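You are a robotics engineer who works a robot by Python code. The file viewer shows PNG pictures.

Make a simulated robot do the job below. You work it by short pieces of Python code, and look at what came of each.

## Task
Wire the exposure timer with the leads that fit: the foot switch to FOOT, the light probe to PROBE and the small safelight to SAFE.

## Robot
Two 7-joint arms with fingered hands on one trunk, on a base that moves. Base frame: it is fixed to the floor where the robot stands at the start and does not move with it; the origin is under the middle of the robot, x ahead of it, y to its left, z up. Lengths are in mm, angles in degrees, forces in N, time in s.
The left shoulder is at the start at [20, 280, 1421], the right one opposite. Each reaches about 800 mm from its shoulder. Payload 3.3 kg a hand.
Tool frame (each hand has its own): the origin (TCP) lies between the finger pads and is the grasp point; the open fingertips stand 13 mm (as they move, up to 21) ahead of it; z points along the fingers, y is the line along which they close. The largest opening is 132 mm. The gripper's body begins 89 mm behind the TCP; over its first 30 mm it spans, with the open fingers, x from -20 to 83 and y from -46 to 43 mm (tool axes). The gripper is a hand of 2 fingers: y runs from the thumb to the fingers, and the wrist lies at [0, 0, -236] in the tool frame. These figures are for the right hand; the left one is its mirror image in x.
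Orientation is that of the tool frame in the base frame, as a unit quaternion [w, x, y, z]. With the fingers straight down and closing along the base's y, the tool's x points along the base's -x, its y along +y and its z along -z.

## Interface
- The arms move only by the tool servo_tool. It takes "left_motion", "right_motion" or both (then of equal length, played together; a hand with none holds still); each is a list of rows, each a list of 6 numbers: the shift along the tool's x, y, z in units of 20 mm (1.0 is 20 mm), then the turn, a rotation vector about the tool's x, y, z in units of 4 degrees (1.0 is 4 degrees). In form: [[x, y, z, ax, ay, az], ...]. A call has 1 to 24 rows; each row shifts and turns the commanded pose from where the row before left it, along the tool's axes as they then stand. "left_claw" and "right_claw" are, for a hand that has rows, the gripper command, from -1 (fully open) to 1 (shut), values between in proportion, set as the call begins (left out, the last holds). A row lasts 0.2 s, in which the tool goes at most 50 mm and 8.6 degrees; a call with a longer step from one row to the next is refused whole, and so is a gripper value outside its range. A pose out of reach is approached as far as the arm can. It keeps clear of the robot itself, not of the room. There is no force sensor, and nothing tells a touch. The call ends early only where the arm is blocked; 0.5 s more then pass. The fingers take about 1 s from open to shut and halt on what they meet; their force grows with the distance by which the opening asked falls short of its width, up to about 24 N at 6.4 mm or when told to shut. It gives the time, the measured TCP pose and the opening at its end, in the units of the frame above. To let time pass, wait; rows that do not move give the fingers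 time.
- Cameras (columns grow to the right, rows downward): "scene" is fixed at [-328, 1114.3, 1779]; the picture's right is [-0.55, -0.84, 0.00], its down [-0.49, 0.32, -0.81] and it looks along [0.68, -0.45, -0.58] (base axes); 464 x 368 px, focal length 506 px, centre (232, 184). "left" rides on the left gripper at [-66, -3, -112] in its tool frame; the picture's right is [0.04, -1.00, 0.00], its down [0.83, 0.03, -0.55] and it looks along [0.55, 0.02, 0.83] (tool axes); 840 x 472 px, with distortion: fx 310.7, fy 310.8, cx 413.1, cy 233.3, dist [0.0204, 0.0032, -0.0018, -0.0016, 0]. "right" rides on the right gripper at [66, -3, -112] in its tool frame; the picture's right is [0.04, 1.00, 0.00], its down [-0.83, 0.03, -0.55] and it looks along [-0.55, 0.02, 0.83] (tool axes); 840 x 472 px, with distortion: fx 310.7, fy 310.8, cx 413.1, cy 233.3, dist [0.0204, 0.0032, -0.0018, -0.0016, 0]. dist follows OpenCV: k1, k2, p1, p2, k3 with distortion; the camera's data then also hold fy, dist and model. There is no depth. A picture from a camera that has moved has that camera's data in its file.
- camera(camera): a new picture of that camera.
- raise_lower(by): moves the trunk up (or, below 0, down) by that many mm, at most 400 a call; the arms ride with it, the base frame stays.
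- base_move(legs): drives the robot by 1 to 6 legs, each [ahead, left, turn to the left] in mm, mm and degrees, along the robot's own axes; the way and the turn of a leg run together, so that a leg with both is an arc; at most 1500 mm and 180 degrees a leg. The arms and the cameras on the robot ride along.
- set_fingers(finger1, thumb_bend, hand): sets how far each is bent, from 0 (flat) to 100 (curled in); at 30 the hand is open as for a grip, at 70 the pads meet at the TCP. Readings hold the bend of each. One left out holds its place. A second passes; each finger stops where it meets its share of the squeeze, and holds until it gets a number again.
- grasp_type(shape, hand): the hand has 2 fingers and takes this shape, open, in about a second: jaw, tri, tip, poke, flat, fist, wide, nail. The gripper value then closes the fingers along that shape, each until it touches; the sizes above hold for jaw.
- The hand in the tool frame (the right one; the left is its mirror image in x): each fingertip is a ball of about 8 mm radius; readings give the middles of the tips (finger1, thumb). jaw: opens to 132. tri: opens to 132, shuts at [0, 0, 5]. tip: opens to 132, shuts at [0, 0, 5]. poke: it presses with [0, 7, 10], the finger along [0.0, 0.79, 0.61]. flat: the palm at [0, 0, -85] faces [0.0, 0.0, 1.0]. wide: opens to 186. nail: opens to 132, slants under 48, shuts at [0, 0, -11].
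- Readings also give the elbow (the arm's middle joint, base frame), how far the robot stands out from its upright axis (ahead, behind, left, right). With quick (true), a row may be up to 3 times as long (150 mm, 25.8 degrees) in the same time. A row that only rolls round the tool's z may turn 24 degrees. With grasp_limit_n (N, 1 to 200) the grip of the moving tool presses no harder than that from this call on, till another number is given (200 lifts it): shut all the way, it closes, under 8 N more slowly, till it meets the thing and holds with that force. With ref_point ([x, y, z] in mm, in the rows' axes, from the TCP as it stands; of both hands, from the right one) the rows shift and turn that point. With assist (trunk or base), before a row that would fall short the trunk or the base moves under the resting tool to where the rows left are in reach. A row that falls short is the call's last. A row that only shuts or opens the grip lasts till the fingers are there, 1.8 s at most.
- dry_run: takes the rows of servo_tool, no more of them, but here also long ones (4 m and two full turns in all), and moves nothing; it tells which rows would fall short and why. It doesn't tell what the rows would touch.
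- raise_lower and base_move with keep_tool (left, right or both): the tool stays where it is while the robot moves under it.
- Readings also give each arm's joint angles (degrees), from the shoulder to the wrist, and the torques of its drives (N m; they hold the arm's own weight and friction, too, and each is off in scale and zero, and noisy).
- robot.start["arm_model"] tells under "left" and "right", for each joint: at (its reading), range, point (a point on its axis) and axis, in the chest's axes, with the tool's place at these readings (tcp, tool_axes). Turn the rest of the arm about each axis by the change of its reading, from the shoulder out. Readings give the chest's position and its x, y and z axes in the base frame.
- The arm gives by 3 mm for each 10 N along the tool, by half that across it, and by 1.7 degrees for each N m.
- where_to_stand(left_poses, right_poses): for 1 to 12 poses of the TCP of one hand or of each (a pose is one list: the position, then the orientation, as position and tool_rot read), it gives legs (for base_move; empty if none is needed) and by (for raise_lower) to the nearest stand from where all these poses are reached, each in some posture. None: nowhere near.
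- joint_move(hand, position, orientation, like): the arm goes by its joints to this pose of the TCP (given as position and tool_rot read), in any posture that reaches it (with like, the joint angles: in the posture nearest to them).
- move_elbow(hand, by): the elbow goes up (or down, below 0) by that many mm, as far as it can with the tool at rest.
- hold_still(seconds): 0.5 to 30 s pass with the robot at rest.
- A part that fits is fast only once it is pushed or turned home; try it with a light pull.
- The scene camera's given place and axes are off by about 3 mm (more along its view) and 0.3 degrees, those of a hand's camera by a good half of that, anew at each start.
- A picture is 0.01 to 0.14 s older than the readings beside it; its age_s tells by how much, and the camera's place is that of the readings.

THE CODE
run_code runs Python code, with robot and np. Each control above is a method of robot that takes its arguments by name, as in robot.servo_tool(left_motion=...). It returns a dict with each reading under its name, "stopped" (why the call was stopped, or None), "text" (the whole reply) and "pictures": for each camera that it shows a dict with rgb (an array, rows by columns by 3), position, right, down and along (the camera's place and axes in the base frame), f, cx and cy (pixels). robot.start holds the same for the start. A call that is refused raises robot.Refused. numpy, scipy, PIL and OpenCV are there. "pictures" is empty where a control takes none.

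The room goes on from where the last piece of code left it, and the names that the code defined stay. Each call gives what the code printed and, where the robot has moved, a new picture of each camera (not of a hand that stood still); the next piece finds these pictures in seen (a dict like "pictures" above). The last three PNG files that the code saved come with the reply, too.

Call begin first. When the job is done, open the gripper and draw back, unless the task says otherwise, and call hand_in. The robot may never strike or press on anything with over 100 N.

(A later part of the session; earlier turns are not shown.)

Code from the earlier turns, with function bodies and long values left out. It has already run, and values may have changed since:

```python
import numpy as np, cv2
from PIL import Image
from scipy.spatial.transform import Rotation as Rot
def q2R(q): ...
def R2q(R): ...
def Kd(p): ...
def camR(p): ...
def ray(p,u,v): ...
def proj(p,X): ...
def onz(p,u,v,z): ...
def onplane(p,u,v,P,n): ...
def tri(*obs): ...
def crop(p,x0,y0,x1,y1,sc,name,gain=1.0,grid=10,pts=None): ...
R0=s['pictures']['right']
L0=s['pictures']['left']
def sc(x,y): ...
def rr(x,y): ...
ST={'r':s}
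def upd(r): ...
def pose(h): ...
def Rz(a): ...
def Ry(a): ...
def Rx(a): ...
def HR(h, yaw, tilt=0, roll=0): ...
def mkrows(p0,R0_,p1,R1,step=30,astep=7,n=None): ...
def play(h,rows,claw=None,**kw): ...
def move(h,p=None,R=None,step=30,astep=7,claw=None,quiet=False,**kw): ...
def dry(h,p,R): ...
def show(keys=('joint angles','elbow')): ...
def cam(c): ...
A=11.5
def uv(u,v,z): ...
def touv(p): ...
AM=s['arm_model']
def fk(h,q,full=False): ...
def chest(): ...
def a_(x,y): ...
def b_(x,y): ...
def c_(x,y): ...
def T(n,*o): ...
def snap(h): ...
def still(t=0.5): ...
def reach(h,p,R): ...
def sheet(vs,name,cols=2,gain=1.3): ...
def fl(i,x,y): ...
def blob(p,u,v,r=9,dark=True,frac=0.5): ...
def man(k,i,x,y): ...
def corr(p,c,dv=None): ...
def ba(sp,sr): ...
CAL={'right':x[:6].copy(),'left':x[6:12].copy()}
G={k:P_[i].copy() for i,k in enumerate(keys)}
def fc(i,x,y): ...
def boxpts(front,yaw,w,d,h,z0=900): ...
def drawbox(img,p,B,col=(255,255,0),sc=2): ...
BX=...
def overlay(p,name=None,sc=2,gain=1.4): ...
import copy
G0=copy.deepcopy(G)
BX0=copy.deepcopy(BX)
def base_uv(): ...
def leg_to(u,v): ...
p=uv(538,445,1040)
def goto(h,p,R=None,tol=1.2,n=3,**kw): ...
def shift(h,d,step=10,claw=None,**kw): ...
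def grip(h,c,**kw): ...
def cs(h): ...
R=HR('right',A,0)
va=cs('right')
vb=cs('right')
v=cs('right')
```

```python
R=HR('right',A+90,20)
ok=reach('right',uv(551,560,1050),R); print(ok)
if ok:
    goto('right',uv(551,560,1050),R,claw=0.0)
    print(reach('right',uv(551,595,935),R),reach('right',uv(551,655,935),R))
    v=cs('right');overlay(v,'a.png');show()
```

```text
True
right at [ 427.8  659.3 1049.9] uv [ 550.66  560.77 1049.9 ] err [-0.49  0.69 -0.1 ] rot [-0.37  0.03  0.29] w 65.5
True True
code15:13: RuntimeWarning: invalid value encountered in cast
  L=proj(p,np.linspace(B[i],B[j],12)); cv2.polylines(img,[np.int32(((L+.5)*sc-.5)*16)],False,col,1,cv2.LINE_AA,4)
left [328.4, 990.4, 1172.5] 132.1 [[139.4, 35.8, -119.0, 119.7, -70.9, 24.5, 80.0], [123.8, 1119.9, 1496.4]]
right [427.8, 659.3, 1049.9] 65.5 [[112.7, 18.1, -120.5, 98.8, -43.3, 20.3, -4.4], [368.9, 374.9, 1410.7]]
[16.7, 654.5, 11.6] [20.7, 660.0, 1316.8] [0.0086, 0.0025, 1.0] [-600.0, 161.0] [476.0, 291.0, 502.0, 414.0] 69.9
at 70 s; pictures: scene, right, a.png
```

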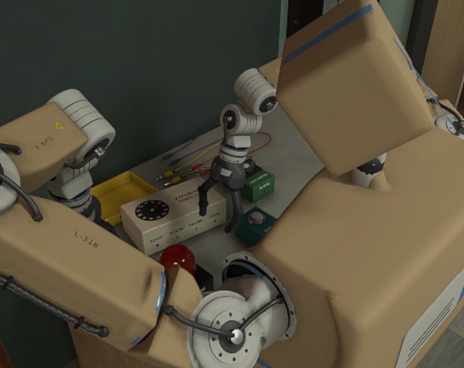

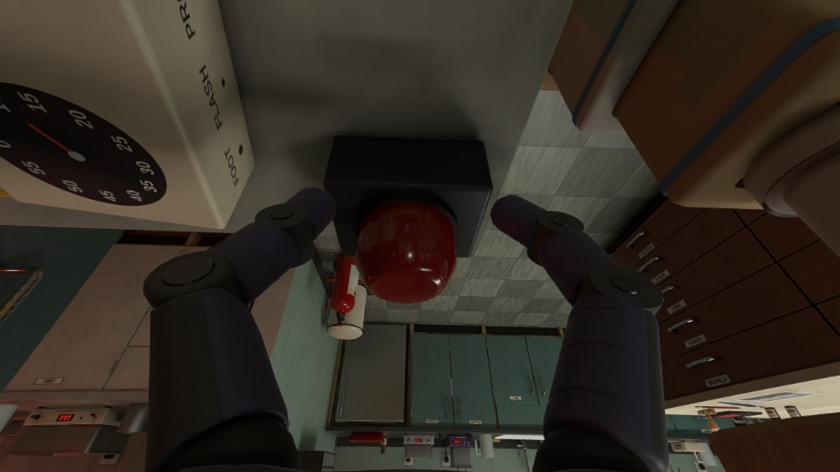

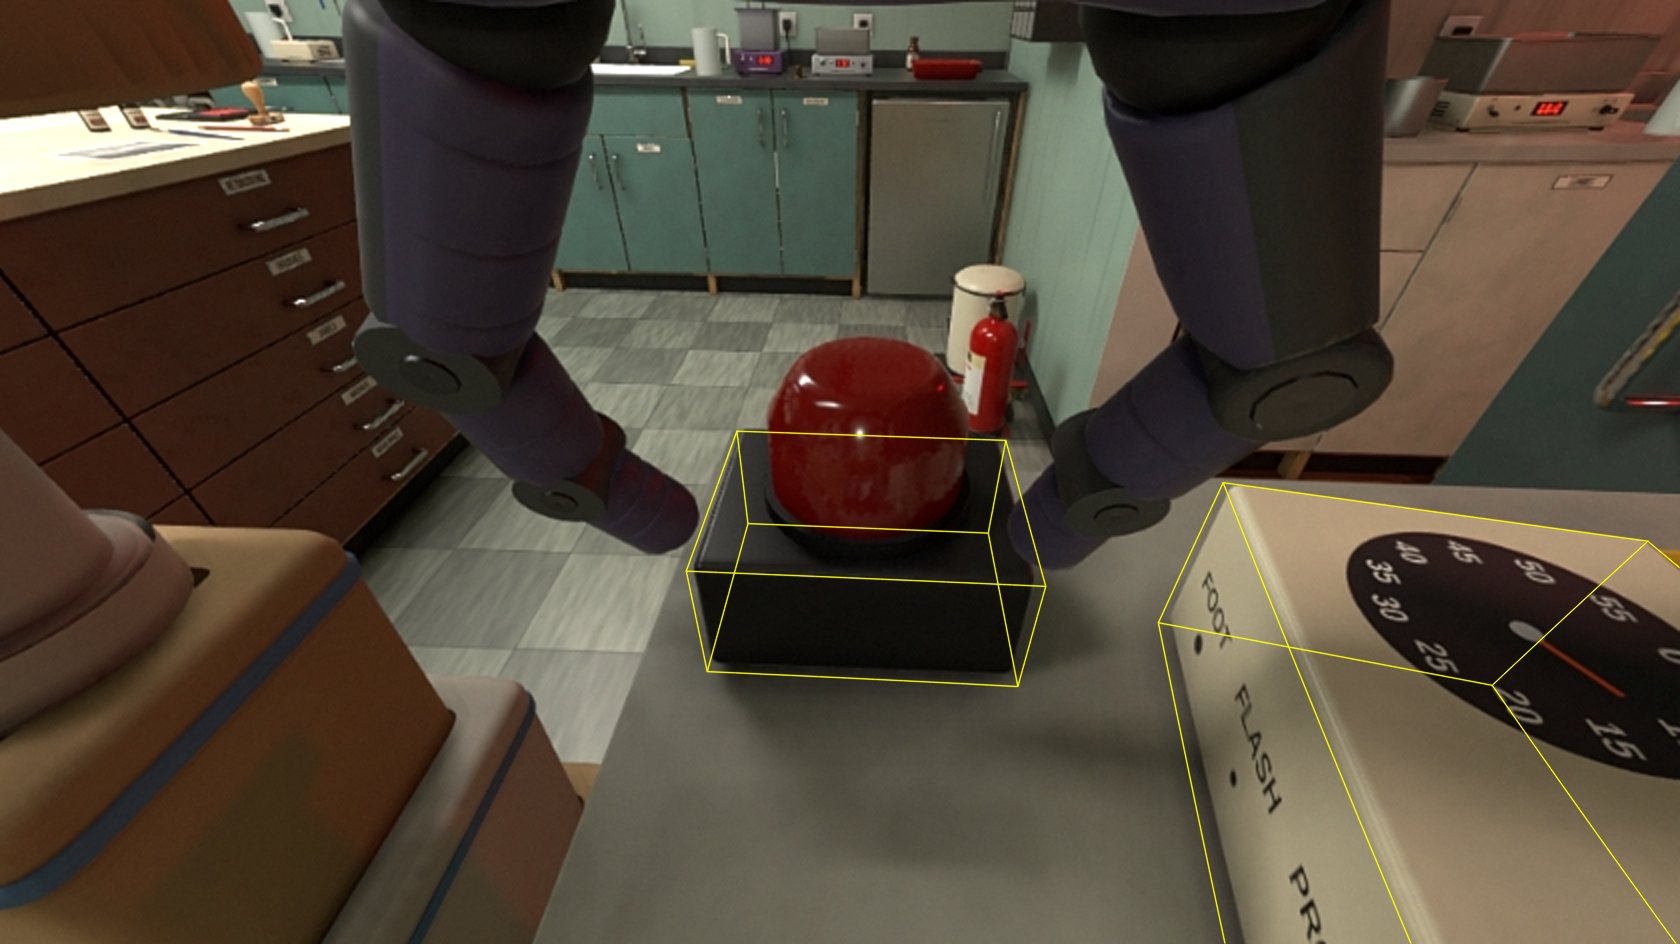

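```python
BX['safe'][2:4]=[92,130];BX0['safe'][2:4]=[92,130]
goto('right',uv(551,600,932),R,step=20)
print(ST['r']['right_joint torques'])
shift('right',uv(0,25,0),step=3); print(ST['r']['right_joint torques'])
v=cs('right');overlay(v,'a.png',sc=1,gain=2);
```

```text
right at [419.3 697.6 931.4] uv [549.96 600.   931.4 ] err [-1.02 -0.21 -0.6 ] rot [ 0.38 -0.07 -0.15] w 65.5
[13.73, 0.87, 4.1, -1.37, 0.39, -0.17, -0.21]
right shift asked [-4.98 24.5   0.  ] got [-2.6 18.3 -1.1] at [416.7 715.9 930.3] w 66.1
[14.49, -2.29, 8.28, -1.61, 2.85, -0.15, 0.03]
at 75 s; pictures: scene, right, a.png
```

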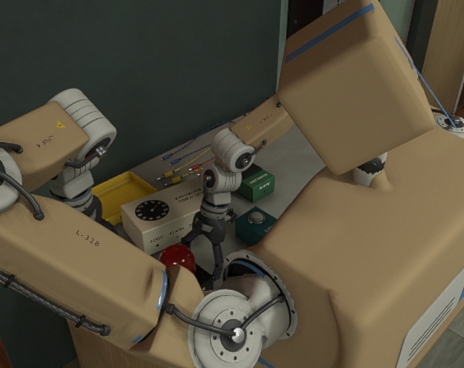

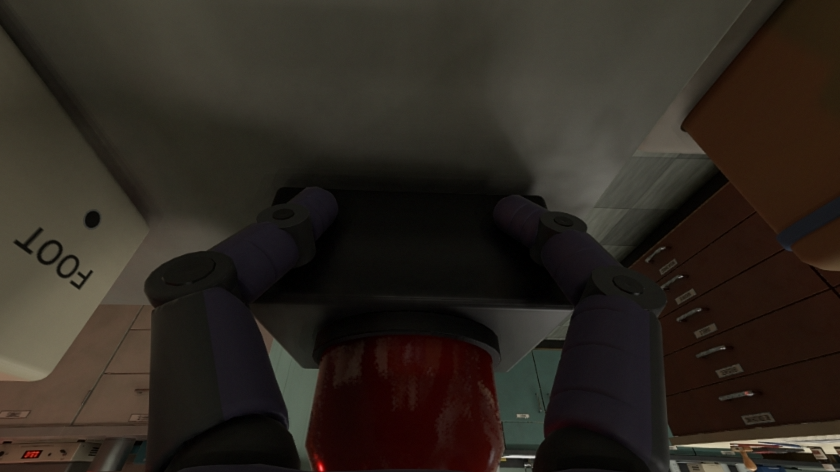

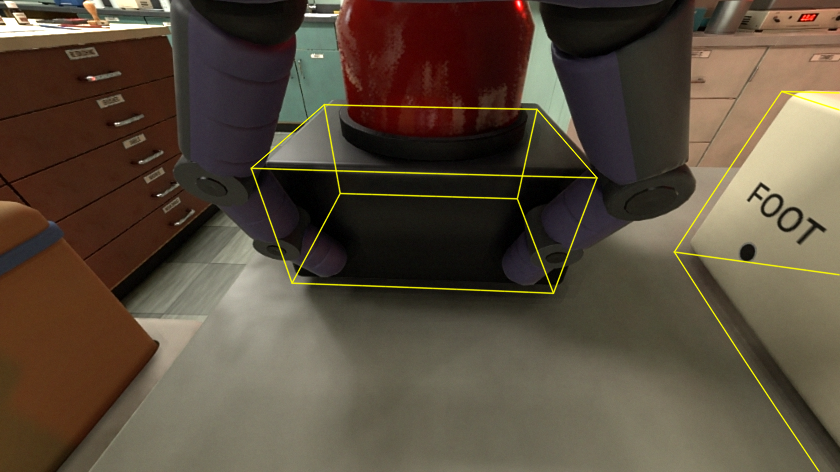

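```python
shift('right',uv(0,6,0),step=2); print(ST['r']['right_joint torques'],touv(pose('right')[0]))
v=cs('right');overlay(v,'a.png',sc=1,gain=2);
```

```text
right shift asked [-1.2   5.88  0.  ] got [-1.2  4.   0.1] at [415.5 719.9 930.4] w 66.2
[14.22, -3.27, 9.22, -1.74, 3.27, 0.06, -0.05] [550.68 622.61 930.4 ]
at 76 s; pictures: scene, right, a.png
```

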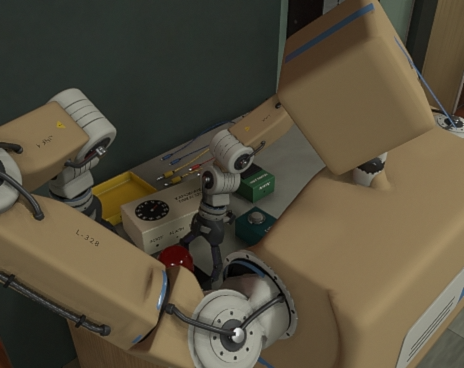

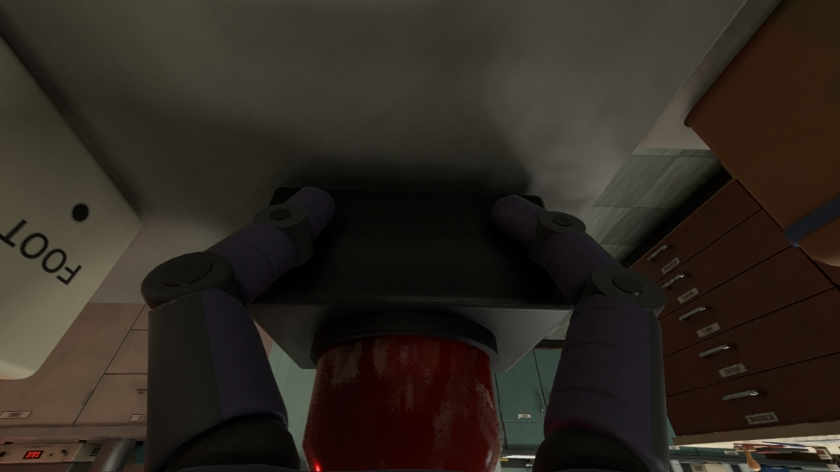

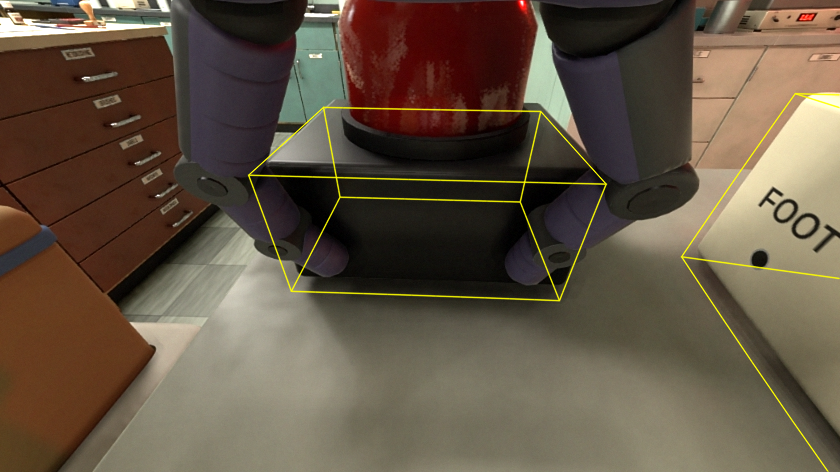

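```python
shift('right',uv(0,15,0),step=3); print(ST['r']['right_joint torques'],touv(pose('right')[0]))
if abs(ST['r']['right_joint torques'][4])<4.5:
    shift('right',uv(0,652-touv(pose('right')[0])[1],0),step=3); print(ST['r']['right_joint torques'],touv(pose('right')[0]))
shift('right',uv(0,-35,0),step=8)
shift('right',uv(0,-40,120),step=20)
BX['safe'][0]=G0['POWER']+uv(0,35,0)
v=cs('right');overlay(v,'a.png',gain=1.8);
```

```text
right shift asked [-2.99 14.7   0.  ] got [-2.7 17.   1.1] at [412.8 736.9 931.5] w 66.4
[13.71, -2.39, 8.06, -1.59, 2.5, 0.12, -0.19] [551.43 639.81 931.5 ]
right shift asked [-2.43 11.95  0.  ] got [-1.8 12.2  0.7] at [411.  749.1 932.2] w 65.9
[13.67, -3.14, 8.71, -1.71, 3.23, 0.03, -0.22] [552.1  652.12 932.2 ]
right shift asked [  6.98 -34.3    0.  ] got [  3.4 -29.2   0.5] at [414.4 719.9 932.7] w 66.0
right shift asked [  7.97 -39.2  120.  ] got [  9.7 -39.5 119.3] at [ 424.1  680.4 1052. ] w 66.0
at 82 s; pictures: scene, right, a.png
```

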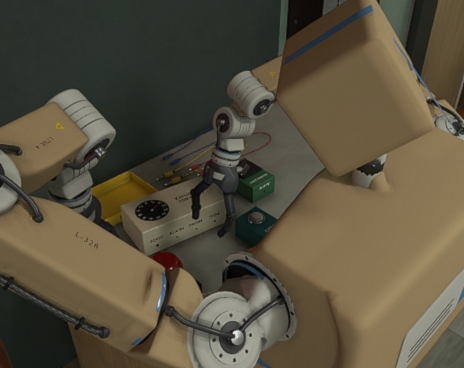

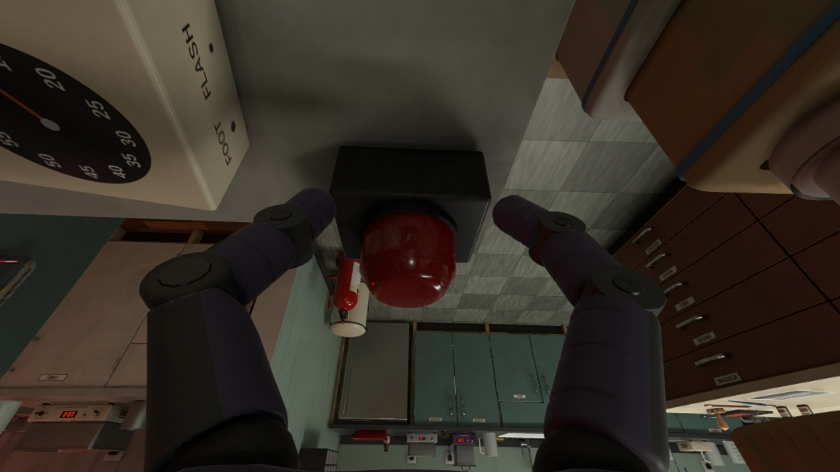

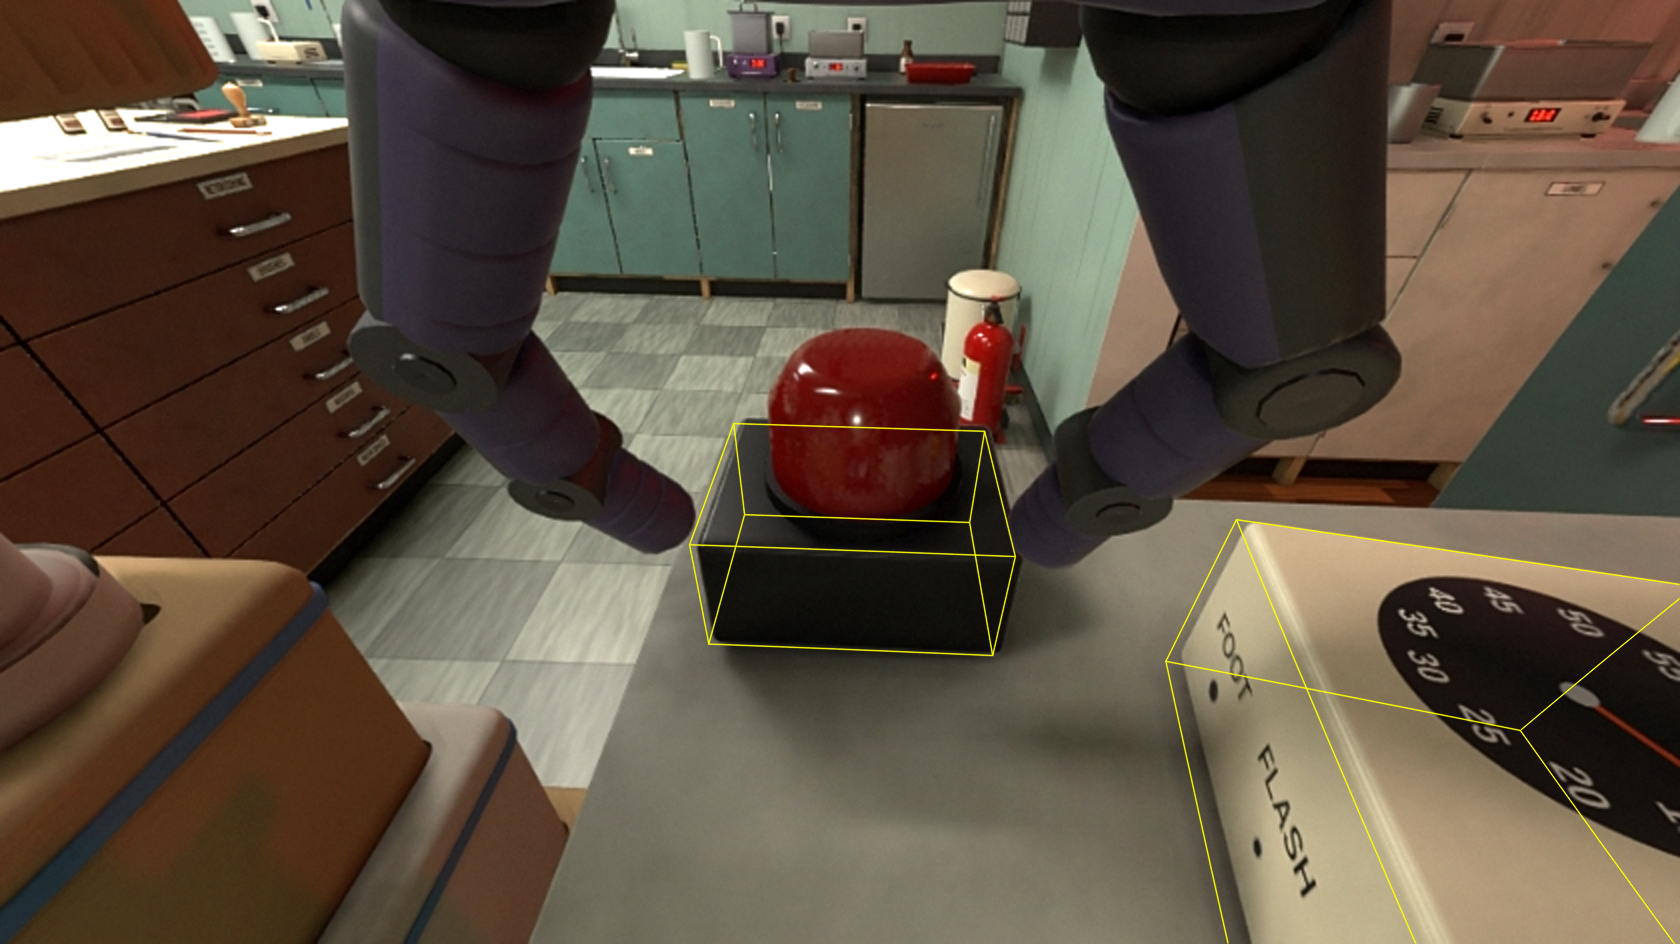

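```python
for o in [(L0,440,288),(L0,303,313),(L0,260,322)]: print('island foot',touv(onz(*o,0)))
print('island',touv(onz(v,839-470/2,471-430/2,0)),touv(onz(v,839-300/2,471-590/2,0)))
for o in [(L0,745,77),(L0,700,213)]: print('cupboard',touv(onz(*o,0)))
print('right side',touv(onz(R0,50,35,0)),touv(onz(R0,195,3,0)),touv(onz(R0,175,250,0)))
grip('right',0.6);a=snap('right')
grip('right',0.85);b=snap('right')
r=upd(robot.grasp_type(shape='nail',hand='right'));print(r['right_width'],r['right_fingertips'])
grip('right',0.6);c=snap('right')
grip('right',0.85);d=snap('right')
sheet([a,b,c,d],'a.png')
r=upd(robot.grasp_type(shape='jaw',hand='right'))
```

```text
island foot [-699.45  468.38    0.  ]
island foot [-701.06 1309.1     0.  ]
island foot [-710.61 1596.51    0.  ]
island [-764.48 2186.84    0.  ] [-786.99 1477.03    0.  ]
cupboard [  74.53 -827.57    0.  ]
cupboard [-517.36 -823.8     0.  ]
right side [  122.1  -1366.62     0.  ] [ 103.79 -803.27    0.  ] [ 1086.96 -1503.28     0.  ]
width 26.3 [[0.0, 20.2, 5.5], [-0.2, -21.0, 4.6]] [63.0, 62.0]
width 9.7 [[-0.2, 10.4, 4.0], [0.5, -10.7, 3.6]] [69.0, 67.0]
123.0 [[-0.6, 73.0, 6.0], [0.2, -73.2, 5.0]]
width 26.2 [[0.7, 19.3, -12.4], [-0.2, -22.3, -12.2]] [69.0, 51.0]
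width 8.5 [[-0.3, 11.7, -12.3], [0.6, -13.1, -11.9]] [73.0, 58.0]
at 91 s; pictures: scene, right, a.png
```

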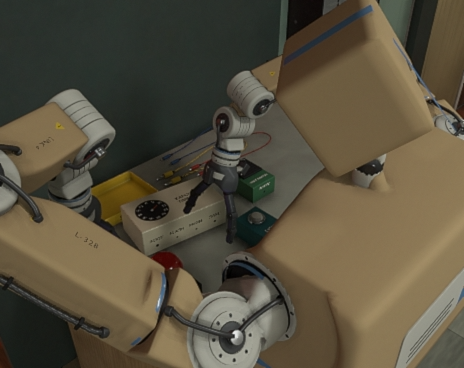

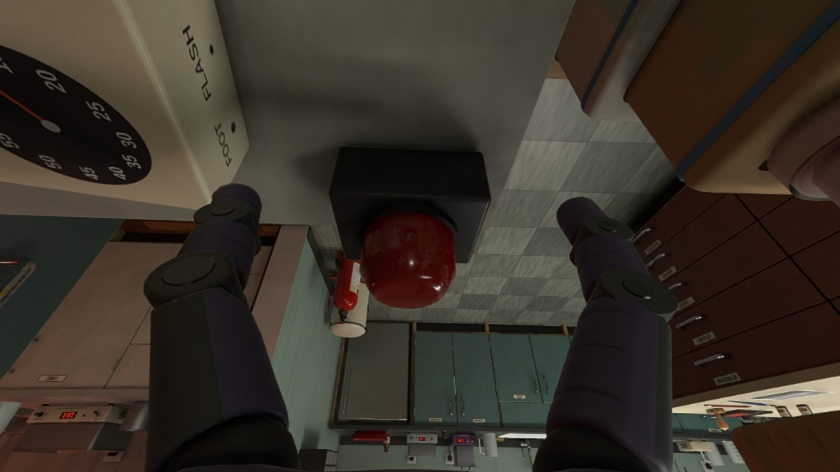

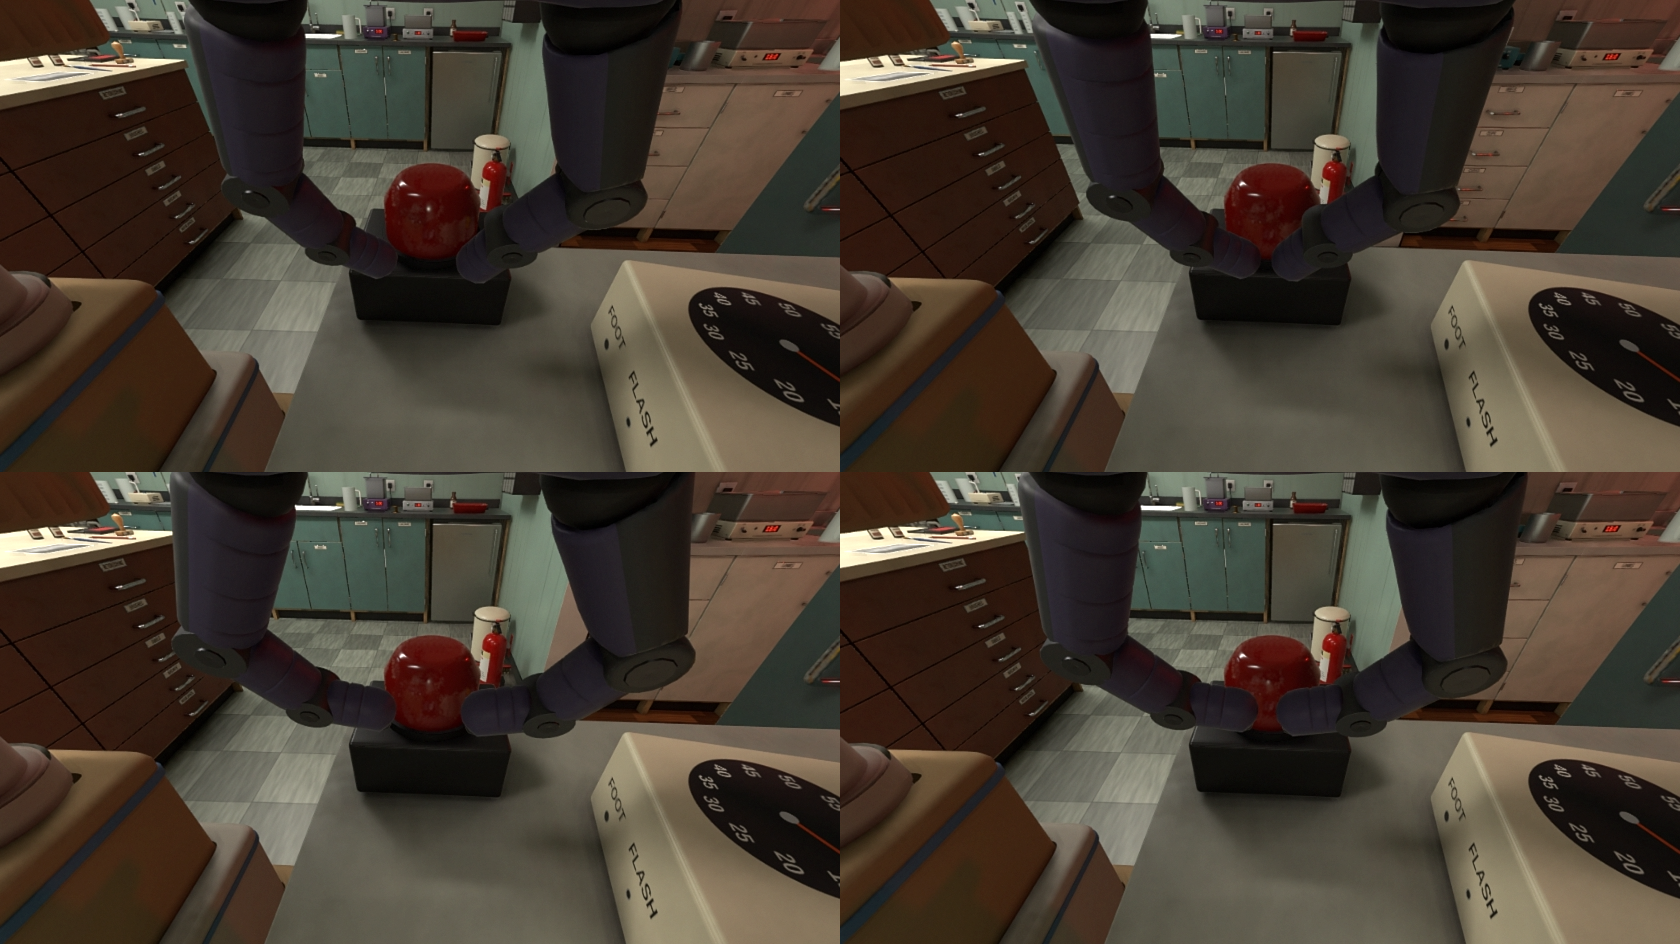

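```python
move('right',uv(540,380,1150),HR('right',A,0))
move('left',uv(480,900,1180),HR('left',A,10))
r=upd(robot.base_move(legs=[leg_to(60,170),[0,0,90]])); print(base_uv())
r=upd(robot.base_move(legs=[leg_to(185,170)])); print(base_uv()); show()
```

```text
right at [ 451.3  478.6 1150.6] err [-2.1  -1.43  0.6 ] rot err [ 0.1   0.13 -0.14] w 131.4
left at [ 290.6  979.1 1181.6] err [-0.33  1.47  1.6 ] rot err [ 0.26 -0.12  0.16] w 132.1
[ 63.14 168.9   89.  ]
[187.73 168.86  88.8 ]
left [-171.0, 484.2, 1180.8] 132.1 [[142.7, 38.8, -115.3, 129.2, -71.8, 26.6, 87.4], [-319.6, 298.7, 1502.5]]
right [331.9, 633.7, 1150.7] 131.4 [[131.3, 30.0, -121.3, 103.3, -73.6, 31.8, 68.3], [502.6, 502.2, 1480.7]]
[150.3, 202.9, 100.3] [143.3, 207.1, 1318.9] [-0.0039, 0.0074, 1.0] [-600.0, 161.0] [436.0, 295.0, 516.0, 473.0] 103.1
at 103 s; pictures: scene, right, left
```

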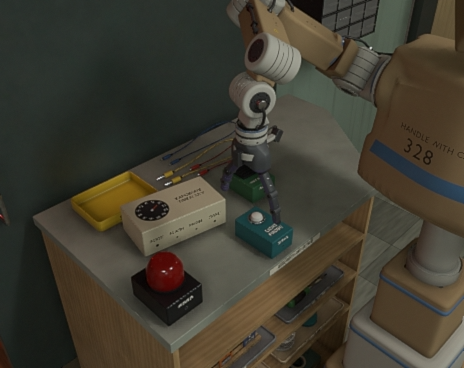

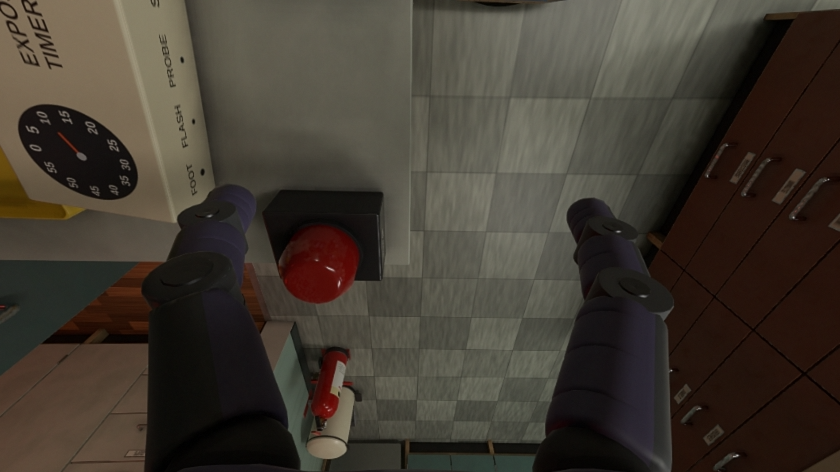

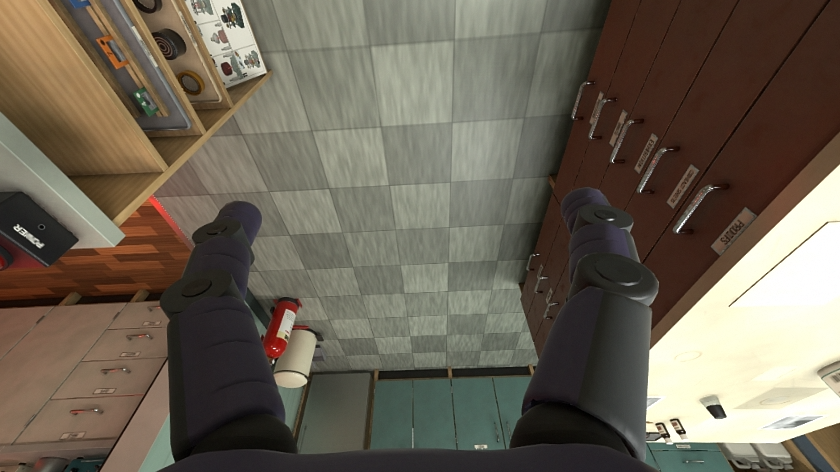

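```python
R=HR('right',A+90,0)
PV=[]
for (u,v,z,yaw,tilt) in [(700,400,1120,90,0),(880,330,1030,90,0),(900,330,980,90,0),(900,260,1000,90,0),(880,330,1010,50,0)]:
    p=uv(u,v,z);R=HR('right',A+yaw,tilt)
    if reach('right',p,R):
        goto('right',p,R); PV.append(cs('right')); print(ST['r']['right_joint angles'],touv(ST['r']['right_elbow']))
    else: break
sheet(PV[1:],'a.png',gain=1.5)
```

```text
NO: right hand would fall short: row 9, 10, 11, 12 (row 9: joint 3, 5 at its end (1 is at the shoulder); short by 12.0 mm and 0.0 degrees; another posture of the arm reaches the last pose; with assist the robot looks for a place from which the rows are in reach)
Traceback (most recent call last):
  File "code26", line 9, in <module>
    sheet(PV[1:],'a.png',gain=1.5)
    ~~~~~^^^^^^^^^^^^^^^^^^^^^^^^^
  File "code11", line 19, in sheet
    Image.fromarray(np.vstack([np.hstack(ims[i:i+cols]) for i in range(0,len(ims),cols)])).save(name)
                    ~~~~~~~~~^^^^^^^^^^^^^^^^^^^^^^^^^^^^^^^^^^^^^^^^^^^^^^^^^^^^^^^^^^^^
ValueError: need at least one array to concatenate
at 103 s; pictures: scene
```

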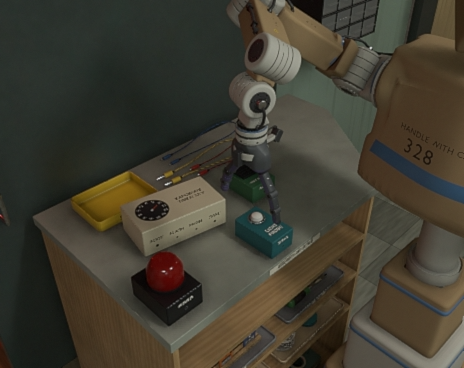

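```python
def fkj(h,q):
    m=AM[h];R=np.eye(3);t=np.zeros(3);pts=[];axs=[]
    for i in range(7):
        a=np.array(m['axis'][i]);a=a/np.linalg.norm(a);p=np.array(m['point'][i])
        pts.append(R@p+t);axs.append(R@a)
        Ri=cv2.Rodrigues(a*np.radians(q[i]-m['at'][i]))[0]
        t=R@(p-Ri@p)+t;R=R@Ri
    P=R@np.array(m['tcp'])+t;T_=R@np.array(m['tool_axes']).T
    pts=np.array(pts);axs=np.array(axs)
    J=np.vstack([np.cross(axs,P-pts).T,axs.T*200])
    return P,T_,J,pts
def ik1(h,Pc,Rc,q0,it=120):
    rg=np.array(AM[h]['range']);q=np.array(q0,float);mid=rg.mean(1);half=(rg[:,1]-rg[:,0])/2
    for k in range(it):
        P,T_,J,pts=fkj(h,q);e=np.concatenate([Pc-P,200*cv2.Rodrigues(Rc@T_.T)[0].ravel()])
        Ji=J.T@np.linalg.inv(J@J.T+25*np.eye(6));dq=np.degrees(Ji@e)
        if k<it-10:
            g=-12*((q-mid)/half)**7; dq+=(np.eye(7)-Ji@J)@g
        m=np.abs(dq).max()
        if m>15: dq*=15/m
        q=np.clip(q+dq,rg[:,0],rg[:,1])
    return q,np.linalg.norm(e),np.minimum(q-rg[:,0],rg[:,1]-q),pts
def stand(uc,vc,th,zc): return uv(uc,vc,zc)+Rz(A+th)@np.array([5,0,0.]),Rz(A+th)
def iks(h,p,R,st=None,n=14,q0=None):
    c,C=chest() if st is None else stand(*st)
    Pc=C.T@(np.array(p,float)-c);Rc=C.T@R;rg=np.array(AM[h]['range']);out=[];rs=np.random.RandomState(0)
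    seeds=[ST['r'][h+'_joint angles']]+[rs.uniform(rg[:,0],rg[:,1])*0.8 for i in range(n)] if q0 is None else [q0]
    for s_ in seeds:
        q,e,mg,pts=ik1(h,Pc,Rc,s_)
        if (e<2 or q0 is not None) and all(np.abs(q-o[0]).max()>25 for o in out): out.append((q,mg[[0,1,2,4,5,6]].min(),touv(c+C@pts[3]),e))
    return out
for nm,(u,v,z) in dict(hover=(880,330,1030),red=(868,315,913),yel=(936,400,913),blue=(979,335,913)).items():
    for st in [None,(150,170,60,1319),(185,0,90,1319),(185,170,90,1220)]:
        print(nm,st)
        for q,mg,el,e in iks('right',uv(u,v,z),HR('right',A+90,0),st): print('   ',q.round(),'margin',round(mg),'elbow',el.round())
```

```text
hover None
    [  3. 114. -44.  83. -51.  29.  -8.] margin 33 elbow [ 739.  195. 1423.]
    [-22. 128. -55.  88.  -7.  37.  15.] margin 19 elbow [ 710.  257. 1463.]
    [122.  42. 106.  82.  55.  28.  49.] margin 29 elbow [ 685.  352. 1416.]
hover (150, 170, 60, 1319)
    [  74.   31.   10.   17.  -26.  -94. -127.] margin 21 elbow [ 661.  181. 1278.]
hover (185, 0, 90, 1319)
    [-56. 129. -14.  55. -22.  53.  21.] margin 10 elbow [ 699.  182. 1395.]
    [ 74.  45.   9.  12.  72. -92. 152.] margin 12 elbow [ 676.  224. 1290.]
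    [108.  47. 131.  40.  58.  49.  84.] margin 16 elbow [ 696.  199. 1360.]
    [ 66.  58.  24.  13. -72. -94. -79.] margin 12 elbow [ 721.  163. 1285.]
hover (185, 170, 90, 1220)
    [  5. 128. -45.  84. -55.  42. -10.] margin 19 elbow [ 710.  196. 1385.]
    [138.  36.  93.  83.  58.  41.  49.] margin 26 elbow [ 664.  336. 1381.]
    [ -5. 136. -56.  88. -28.  47.   4.] margin 11 elbow [ 687.  223. 1412.]
red None
    [ 49.  96. -86.  76. -55.  12. -17.] margin 29 elbow [ 758.  178. 1323.]
    [-45.  77.  35.  69. -76.  -4. -31.] margin 8 elbow [ 752.  160. 1269.]
    [-17. 104. -42.  81. -32.  21.  -2.] margin 43 elbow [ 753.  213. 1362.]
    [ 91.  45. 119.  74.  62.   8.  58.] margin 22 elbow [ 693.  367. 1307.]
    [  19.   27.   84.   79.  -42. -114. -136.] margin 1 elbow [ 625.  263. 1087.]
red (150, 170, 60, 1319)
    [  62.   28.   12.   14.   -9.  -80. -142.] margin 30 elbow [ 647.  180. 1224.]
red (185, 0, 90, 1319)
    [  78.   57. -121.   24.  -63.   33.  -22.] margin 21 elbow [ 698.  194. 1267.]
    [ 58.  39.  40.  17.  65. -71. 154.] margin 18 elbow [ 667.  213. 1226.]
    [ 39.  51.  34.  26. -63. -81. -86.] margin 21 elbow [ 704.  147. 1202.]
    [ 83.  48. 139.  30.  60.  34.  91.] margin 8 elbow [ 698.  196. 1275.]
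red (185, 170, 90, 1220)
    [ 16. 114. -57.  89. -51.  24.  -8.] margin 33 elbow [ 744.  177. 1318.]
    [120.  43. 105.  88.  54.  22.  44.] margin 30 elbow [ 686.  363. 1311.]
    [ -7. 123. -58.  93. -24.  30.   6.] margin 24 elbow [ 727.  221. 1354.]
yel None
    [  70.   61. -139.   16.  -44.   56.  -16.] margin 8 elbow [ 713.  321. 1246.]
    [ 50.  50.  43.  15.  44. -77. 164.] margin 8 elbow [ 704.  323. 1224.]
    [  33.   57.   47.   22.  -41.  -82. -118.] margin 33 elbow [ 721.  272. 1209.]
yel (150, 170, 60, 1319)
yel (185, 0, 90, 1319)
yel (185, 170, 90, 1220)
    [-47. 120. -33.  57.  -9.  52.  18.] margin 19 elbow [ 729.  302. 1291.]
    [ 65.  56.  21.  14.  73. -90. 139.] margin 11 elbow [ 714.  342. 1178.]
    [112.  58. 125.  42.  55.  46.  68.] margin 22 elbow [ 728.  320. 1256.]
    [ 48.  68.  42.  15. -73. -92. -91.] margin 11 elbow [ 745.  273. 1174.]
blue None
    [  53.   68. -142.    9.   -8.   67.    9.] margin 5 elbow [ 729.  267. 1226.]
    [  32.   61.   53.   13.   -9.  -79. -156.] margin 16 elbow [ 733.  257. 1227.]
blue (150, 170, 60, 1319)
blue (185, 0, 90, 1319)
blue (185, 170, 90, 1220)
    [  32.   72.   59.   17.  -55.  -93. -116.] margin 22 elbow [ 752.  238. 1169.]
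    [ 55.  64.  31.  15.  55. -91. 147.] margin 24 elbow [ 736.  299. 1174.]
    [-45. 111. -39.  47.  -9.  58.   9.] margin 21 elbow [ 746.  268. 1268.]
    [123.  69. 130.  39.  36.  57.  45.] margin 17 elbow [ 749.  268. 1250.]
at 103 s; pictures: none, as the robot has not moved
```

```python
def pathrows(h,wps,step=30,astep=7):
    p,R=pose(h);rows=[]
    for p1,R1_ in wps:
        p1=np.array(p1,float);rows+=mkrows(p,R,p1,R1_,step,astep);p,R=p1,R1_
    return rows
def trypath(h,wps):
    n=max(2,24//len(wps));p,R=pose(h);rows=[]
    for p1,R1_ in wps:
        p1=np.array(p1,float);rows+=mkrows(p,R,p1,R1_,n=n);p,R=p1,R1_
    t=robot.dry_run(**{h+'_motion':rows})['text'].split('\n')[0];print(t);return t.startswith('every')
R=HR('right',A+90,0)
W1=[(uv(620,560,1070),R),(uv(800,450,1050),R),(uv(880,330,1030),R)]
ok=trypath('right',W1)
if ok:
    play('right',pathrows('right',W1)); show()
```

```text
right hand would fall short: row 16, 17, 18, 19, 20, 21, 22, 23, 24 (row 16: joint 3, 5 at its end (1 is at the shoulder); short by 10.0 mm and 0.0 degrees; another posture of the arm reaches the last pose; with assist the robot looks for a place from which the rows are in reach)
at 103 s; pictures: scene
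```

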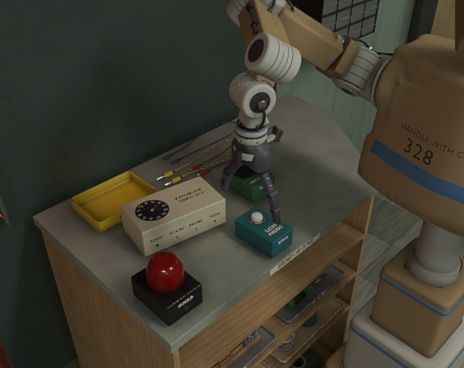

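```python
import time
def ucmax(th): return 457-(180*(abs(np.cos(np.radians(th)))+abs(np.sin(np.radians(th))))+75)-8
QF=[90,50,-120,50,-55,30,0]
t0=time.time()
for nm,(u,v) in dict(red=(868,315),red2=(908,312),yel=(906,400),yel2=(936,400),blue=(979,335)).items():
    res=[]
    for th in(50,60,70,80,90):
        for dv in(-100,0,100,200,300):
            for zc in (1250,1320,1400):
                vc=v-61-dv+283*np.cos(np.radians(th))-15*np.sin(np.radians(th));st=(ucmax(th),vc,th,zc)
                c,C=stand(*st);sh=c+C@np.array([15,-283,0]);R=HR('right',A+90,15);p=uv(u,v,913)
                d=np.linalg.norm(p-236*R[:,2]-sh)
                if d>560 or d<440: continue
                q,mg,el,e=iks('right',p,R,st,q0=QF)[0]
                if e>2 or q[2]>-50: continue
                q2,mg2,el2,e2=iks('right',p+[0,0,60],R,st,q0=q)[0]
                if e2<2: res.append((min(mg,mg2),np.round(st),round(d),q.round(),q2.round()))
    res.sort(key=lambda a:-a[0]);print(nm)
    for a in res[:5]: print('  ',round(a[0]),*a[1:])
print(time.time()-t0)
```

```text
red
   50 [ 143.  437.   70. 1400.] 531 [  6.  84. -83.  50.   1.  39. -19.] [  0.  97. -79.  64.   3.  37. -16.]
   48 [ 165.  188.   80. 1400.] 503 [ 32.  82. -82.  62. -27.  20. -20.] [ 31.  91. -73.  73. -36.  17. -20.]
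   47 [ 143.  337.   70. 1400.] 521 [ 31.  80. -82.  53. -28.  29. -33.] [ 29.  90. -73.  65. -37.  26. -34.]
   45 [ 194.  139.   90. 1400.] 479 [ 17.  91. -85.  75.  -7.  15.  -2.] [ 12. 102. -78.  86. -10.  16.  -0.]
   45 [ 165.  288.   80. 1400.] 494 [ 10.  90. -85.  69.   0.  24. -10.] [  4. 102. -79.  80.   0.  24.  -7.]
red2
   50 [ 165.  285.   80. 1400.] 528 [ 11.  84. -83.  52.  -5.  35. -13.] [  6.  97. -77.  66.  -5.  33. -11.]
   49 [ 194.  136.   90. 1400.] 512 [ 16.  86. -83.  61.  -9.  25.  -4.] [ 12.  98. -76.  73. -12.  25.  -3.]
   46 [ 194.  236.   90. 1400.] 503 [-10.  89. -88.  63.  25.  24.  11.] [-14. 101. -89.  74.  30.  23.  13.]
   45 [ 143.  434.   70. 1320.] 534 [ 25.  91. -86.  45. -24.  48. -36.] [ 23.  99. -74.  52. -39.  47. -44.]
   39 [ 165.  285.   80. 1320.] 494 [ 37.  99. -95.  68. -21.  32. -21.] [ 34. 108. -83.  74. -31.  33. -24.]
yel
   50 [ 165.  373.   80. 1400.] 527 [ 11.  85. -83.  53.  -4.  34. -13.] [  6.  97. -77.  66.  -5.  33. -11.]
   49 [ 194.  224.   90. 1400.] 510 [ 16.  87. -83.  61.  -9.  25.  -4.] [ 12.  98. -76.  73. -12.  24.  -3.]
   47 [ 143.  522.   70. 1320.] 532 [ 25.  92. -87.  47. -22.  47. -35.] [ 24. 100. -75.  54. -37.  46. -43.]
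   46 [ 194.  324.   90. 1400.] 501 [-10.  89. -88.  64.  25.  23.  10.] [-14. 101. -89.  75.  30.  22.  13.]
   39 [ 165.  273.   80. 1400.] 535 [ 37.  74. -84.  41. -34.  30. -29.] [ 38.  84. -74.  54. -45.  24. -32.]
yel2
   56 [ 165.  373.   80. 1400.] 553 [ 18.  77. -89.  33.  -7.  46. -15.] [ 14.  91. -77.  51. -16.  41. -20.]
   53 [ 194.  224.   90. 1400.] 536 [ 18.  81. -83.  47. -12.  34.  -8.] [ 13.  94. -75.  61. -16.  32.  -8.]
   51 [ 194.  324.   90. 1400.] 527 [-11.  84. -87.  49.  27.  32.  15.] [-15.  96. -88.  63.  33.  29.  18.]
   45 [ 165.  373.   80. 1320.] 520 [ 31.  94. -89.  54. -23.  40. -24.] [ 29. 102. -77.  61. -35.  39. -30.]
   43 [ 194.  224.   90. 1320.] 502 [ 37.  96. -90.  63. -26.  30. -14.] [ 34. 104. -78.  69. -36.  31. -17.]
blue
   35 [ 194.  259.   90. 1250.] 514 [  59.  106. -103.   51.  -45.   42.  -38.] [ 41. 112. -86.  56. -46.  47. -35.]
   26 [ 194.  359.   90. 1250.] 524 [  72.  112. -121.   43.  -46.   50.  -51.] [  55.  116. -104.   48.  -50.   53.  -51.]
   24 [ 165.  408.   80. 1250.] 552 [  52.   96. -123.   33.  -11.   65.  -23.] [ 24. 103. -90.  37. -24.  67. -32.]
   20 [ 194.  159.   90. 1320.] 541 [ 39.  84. -88.  32. -38.  44. -29.] [  74.   85. -104.   26.  -64.   39.  -50.]
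   7 [ 194.  259.   90. 1320.] 533 [  60.   97. -140.   49.    6.   46.   -1.] [  34.  106. -105.   59.   -8.   47.  -10.]
28.24022936820984
at 103 s; pictures: none, as the robot has not moved
```

```python
upd(robot.raise_lower(by=100))
R=HR('right',A+90,10)
W1=[(uv(560,520,1080),R),(uv(700,500,1030),R),(uv(820,420,1010),R),(uv(880,340,1000),R)]
ok=trypath('right',W1)
if ok:
    for w in W1:
        move('right',*w); print(ST['r']['right_joint angles'],touv(ST['r']['right_elbow']))
```

```text
every row is in reach
right at [ 444.6  622.3 1083. ] err [-0.49  1.09  3.  ] rot err [ 0.27  0.02 -0.26] w 131.4
[109.0, 58.7, -124.7, 119.9, -63.8, -9.3, 56.9] [ 706.3   349.71 1457.9 ]
right at [ 588.9  628.9 1027.2] err [ 2.64 -0.62 -2.8 ] rot err [ 0.12 -0.03  0.15] w 131.4
[99.4, 77.4, -124.2, 99.8, -55.3, -5.7, 19.4] [ 745.43  267.66 1417.8 ]
right at [ 720.1  575.  1009.8] err [ 0.3  -0.05 -0.2 ] rot err [-0.1  -0.32  0.37] w 131.4
[96.1, 91.8, -123.4, 84.2, -52.8, 3.6, -7.8] [ 758.14  197.21 1402.8 ]
right at [ 794.2  509.  1002.4] err [-0.35  0.38  2.4 ] rot err [-0.32  0.21 -0.23] w 131.4
[91.2, 99.7, -122.8, 74.1, -50.2, 12.1, -22.6] [ 758.47  154.69 1404.8 ]
at 112 s; pictures: scene, right, left
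```

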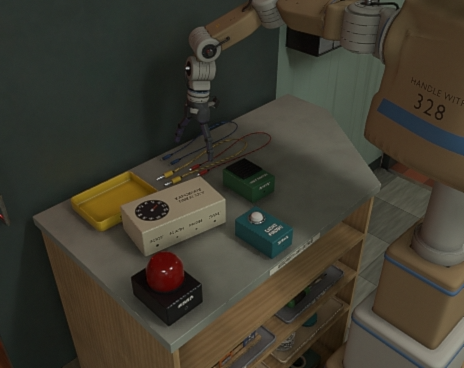

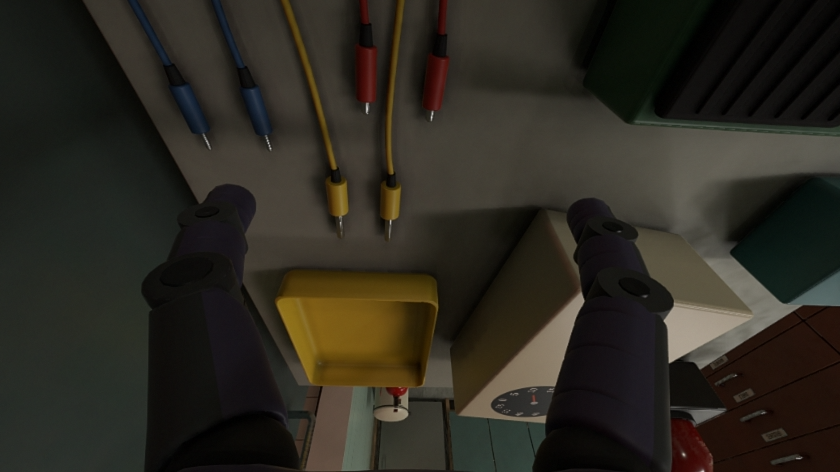

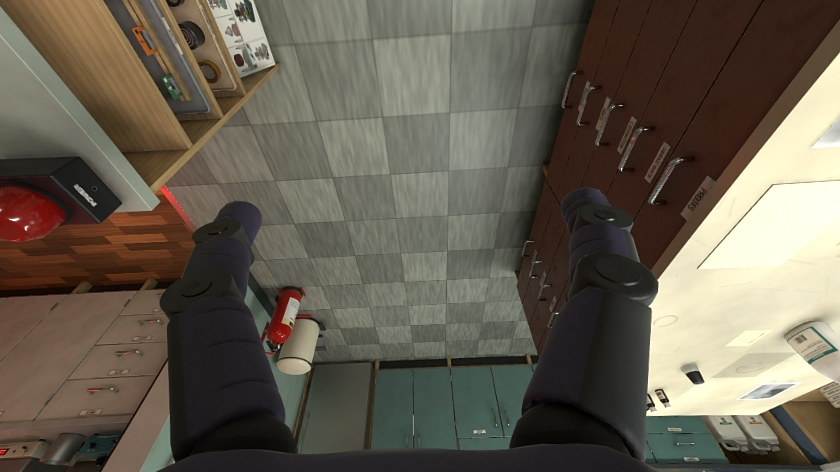

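```python
PV=[cs('right')]
for (u,v,z,yaw,tilt) in [(900,340,950,90,10),(900,330,970,60,5),(900,130,985,90,0),(875,320,950,90,10)]:
    p=uv(u,v,z);R=HR('right',A+yaw,tilt)
    if reach('right',p,R):
        goto('right',p,R); PV.append(cs('right')); print(ST['r']['right_joint angles'],touv(ST['r']['right_elbow']))
sheet(PV[1:],'a.png',gain=1.6)
```

```text
right at [813.7 513.2 949.5] uv [899.68 340.67 949.5 ] err [-0.45  0.59 -0.5 ] rot [ 0.37 -0.1   0.3 ] w 131.4
[81.3, 87.8, -141.5, 63.3, -21.3, 24.4, -8.7] [ 755.75  204.02 1391.5 ]
right at [815.3 502.2 969.9] uv [899.06 329.57 969.9 ] err [-0.84 -0.61 -0.1 ] rot [-0.14  0.09  0.08] w 131.4
[86.5, 90.7, -132.5, 66.4, -41.2, 15.8, 12.7] [ 756.95  194.9  1397.1 ]
right at [856.9 307.4 985. ] uv [900.98 130.39 985.  ] err [0.89 0.58 0.  ] rot [ 0.07  0.09 -0.05] w 131.4
[70.6, 110.6, -131.4, 71.6, -32.6, 22.6, -30.4] [ 744.35   96.84 1432.3 ]
right at [794.1 487.7 950.3] uv [875.39 319.59 950.3 ] err [ 0.46 -0.32  0.3 ] rot [-0.12 -0.11 -0.1 ] w 131.4
[75.0, 93.9, -131.3, 73.3, -24.8, 16.7, -11.3] [ 757.2   175.56 1401.3 ]
at 121 s; pictures: scene, right, a.png
```

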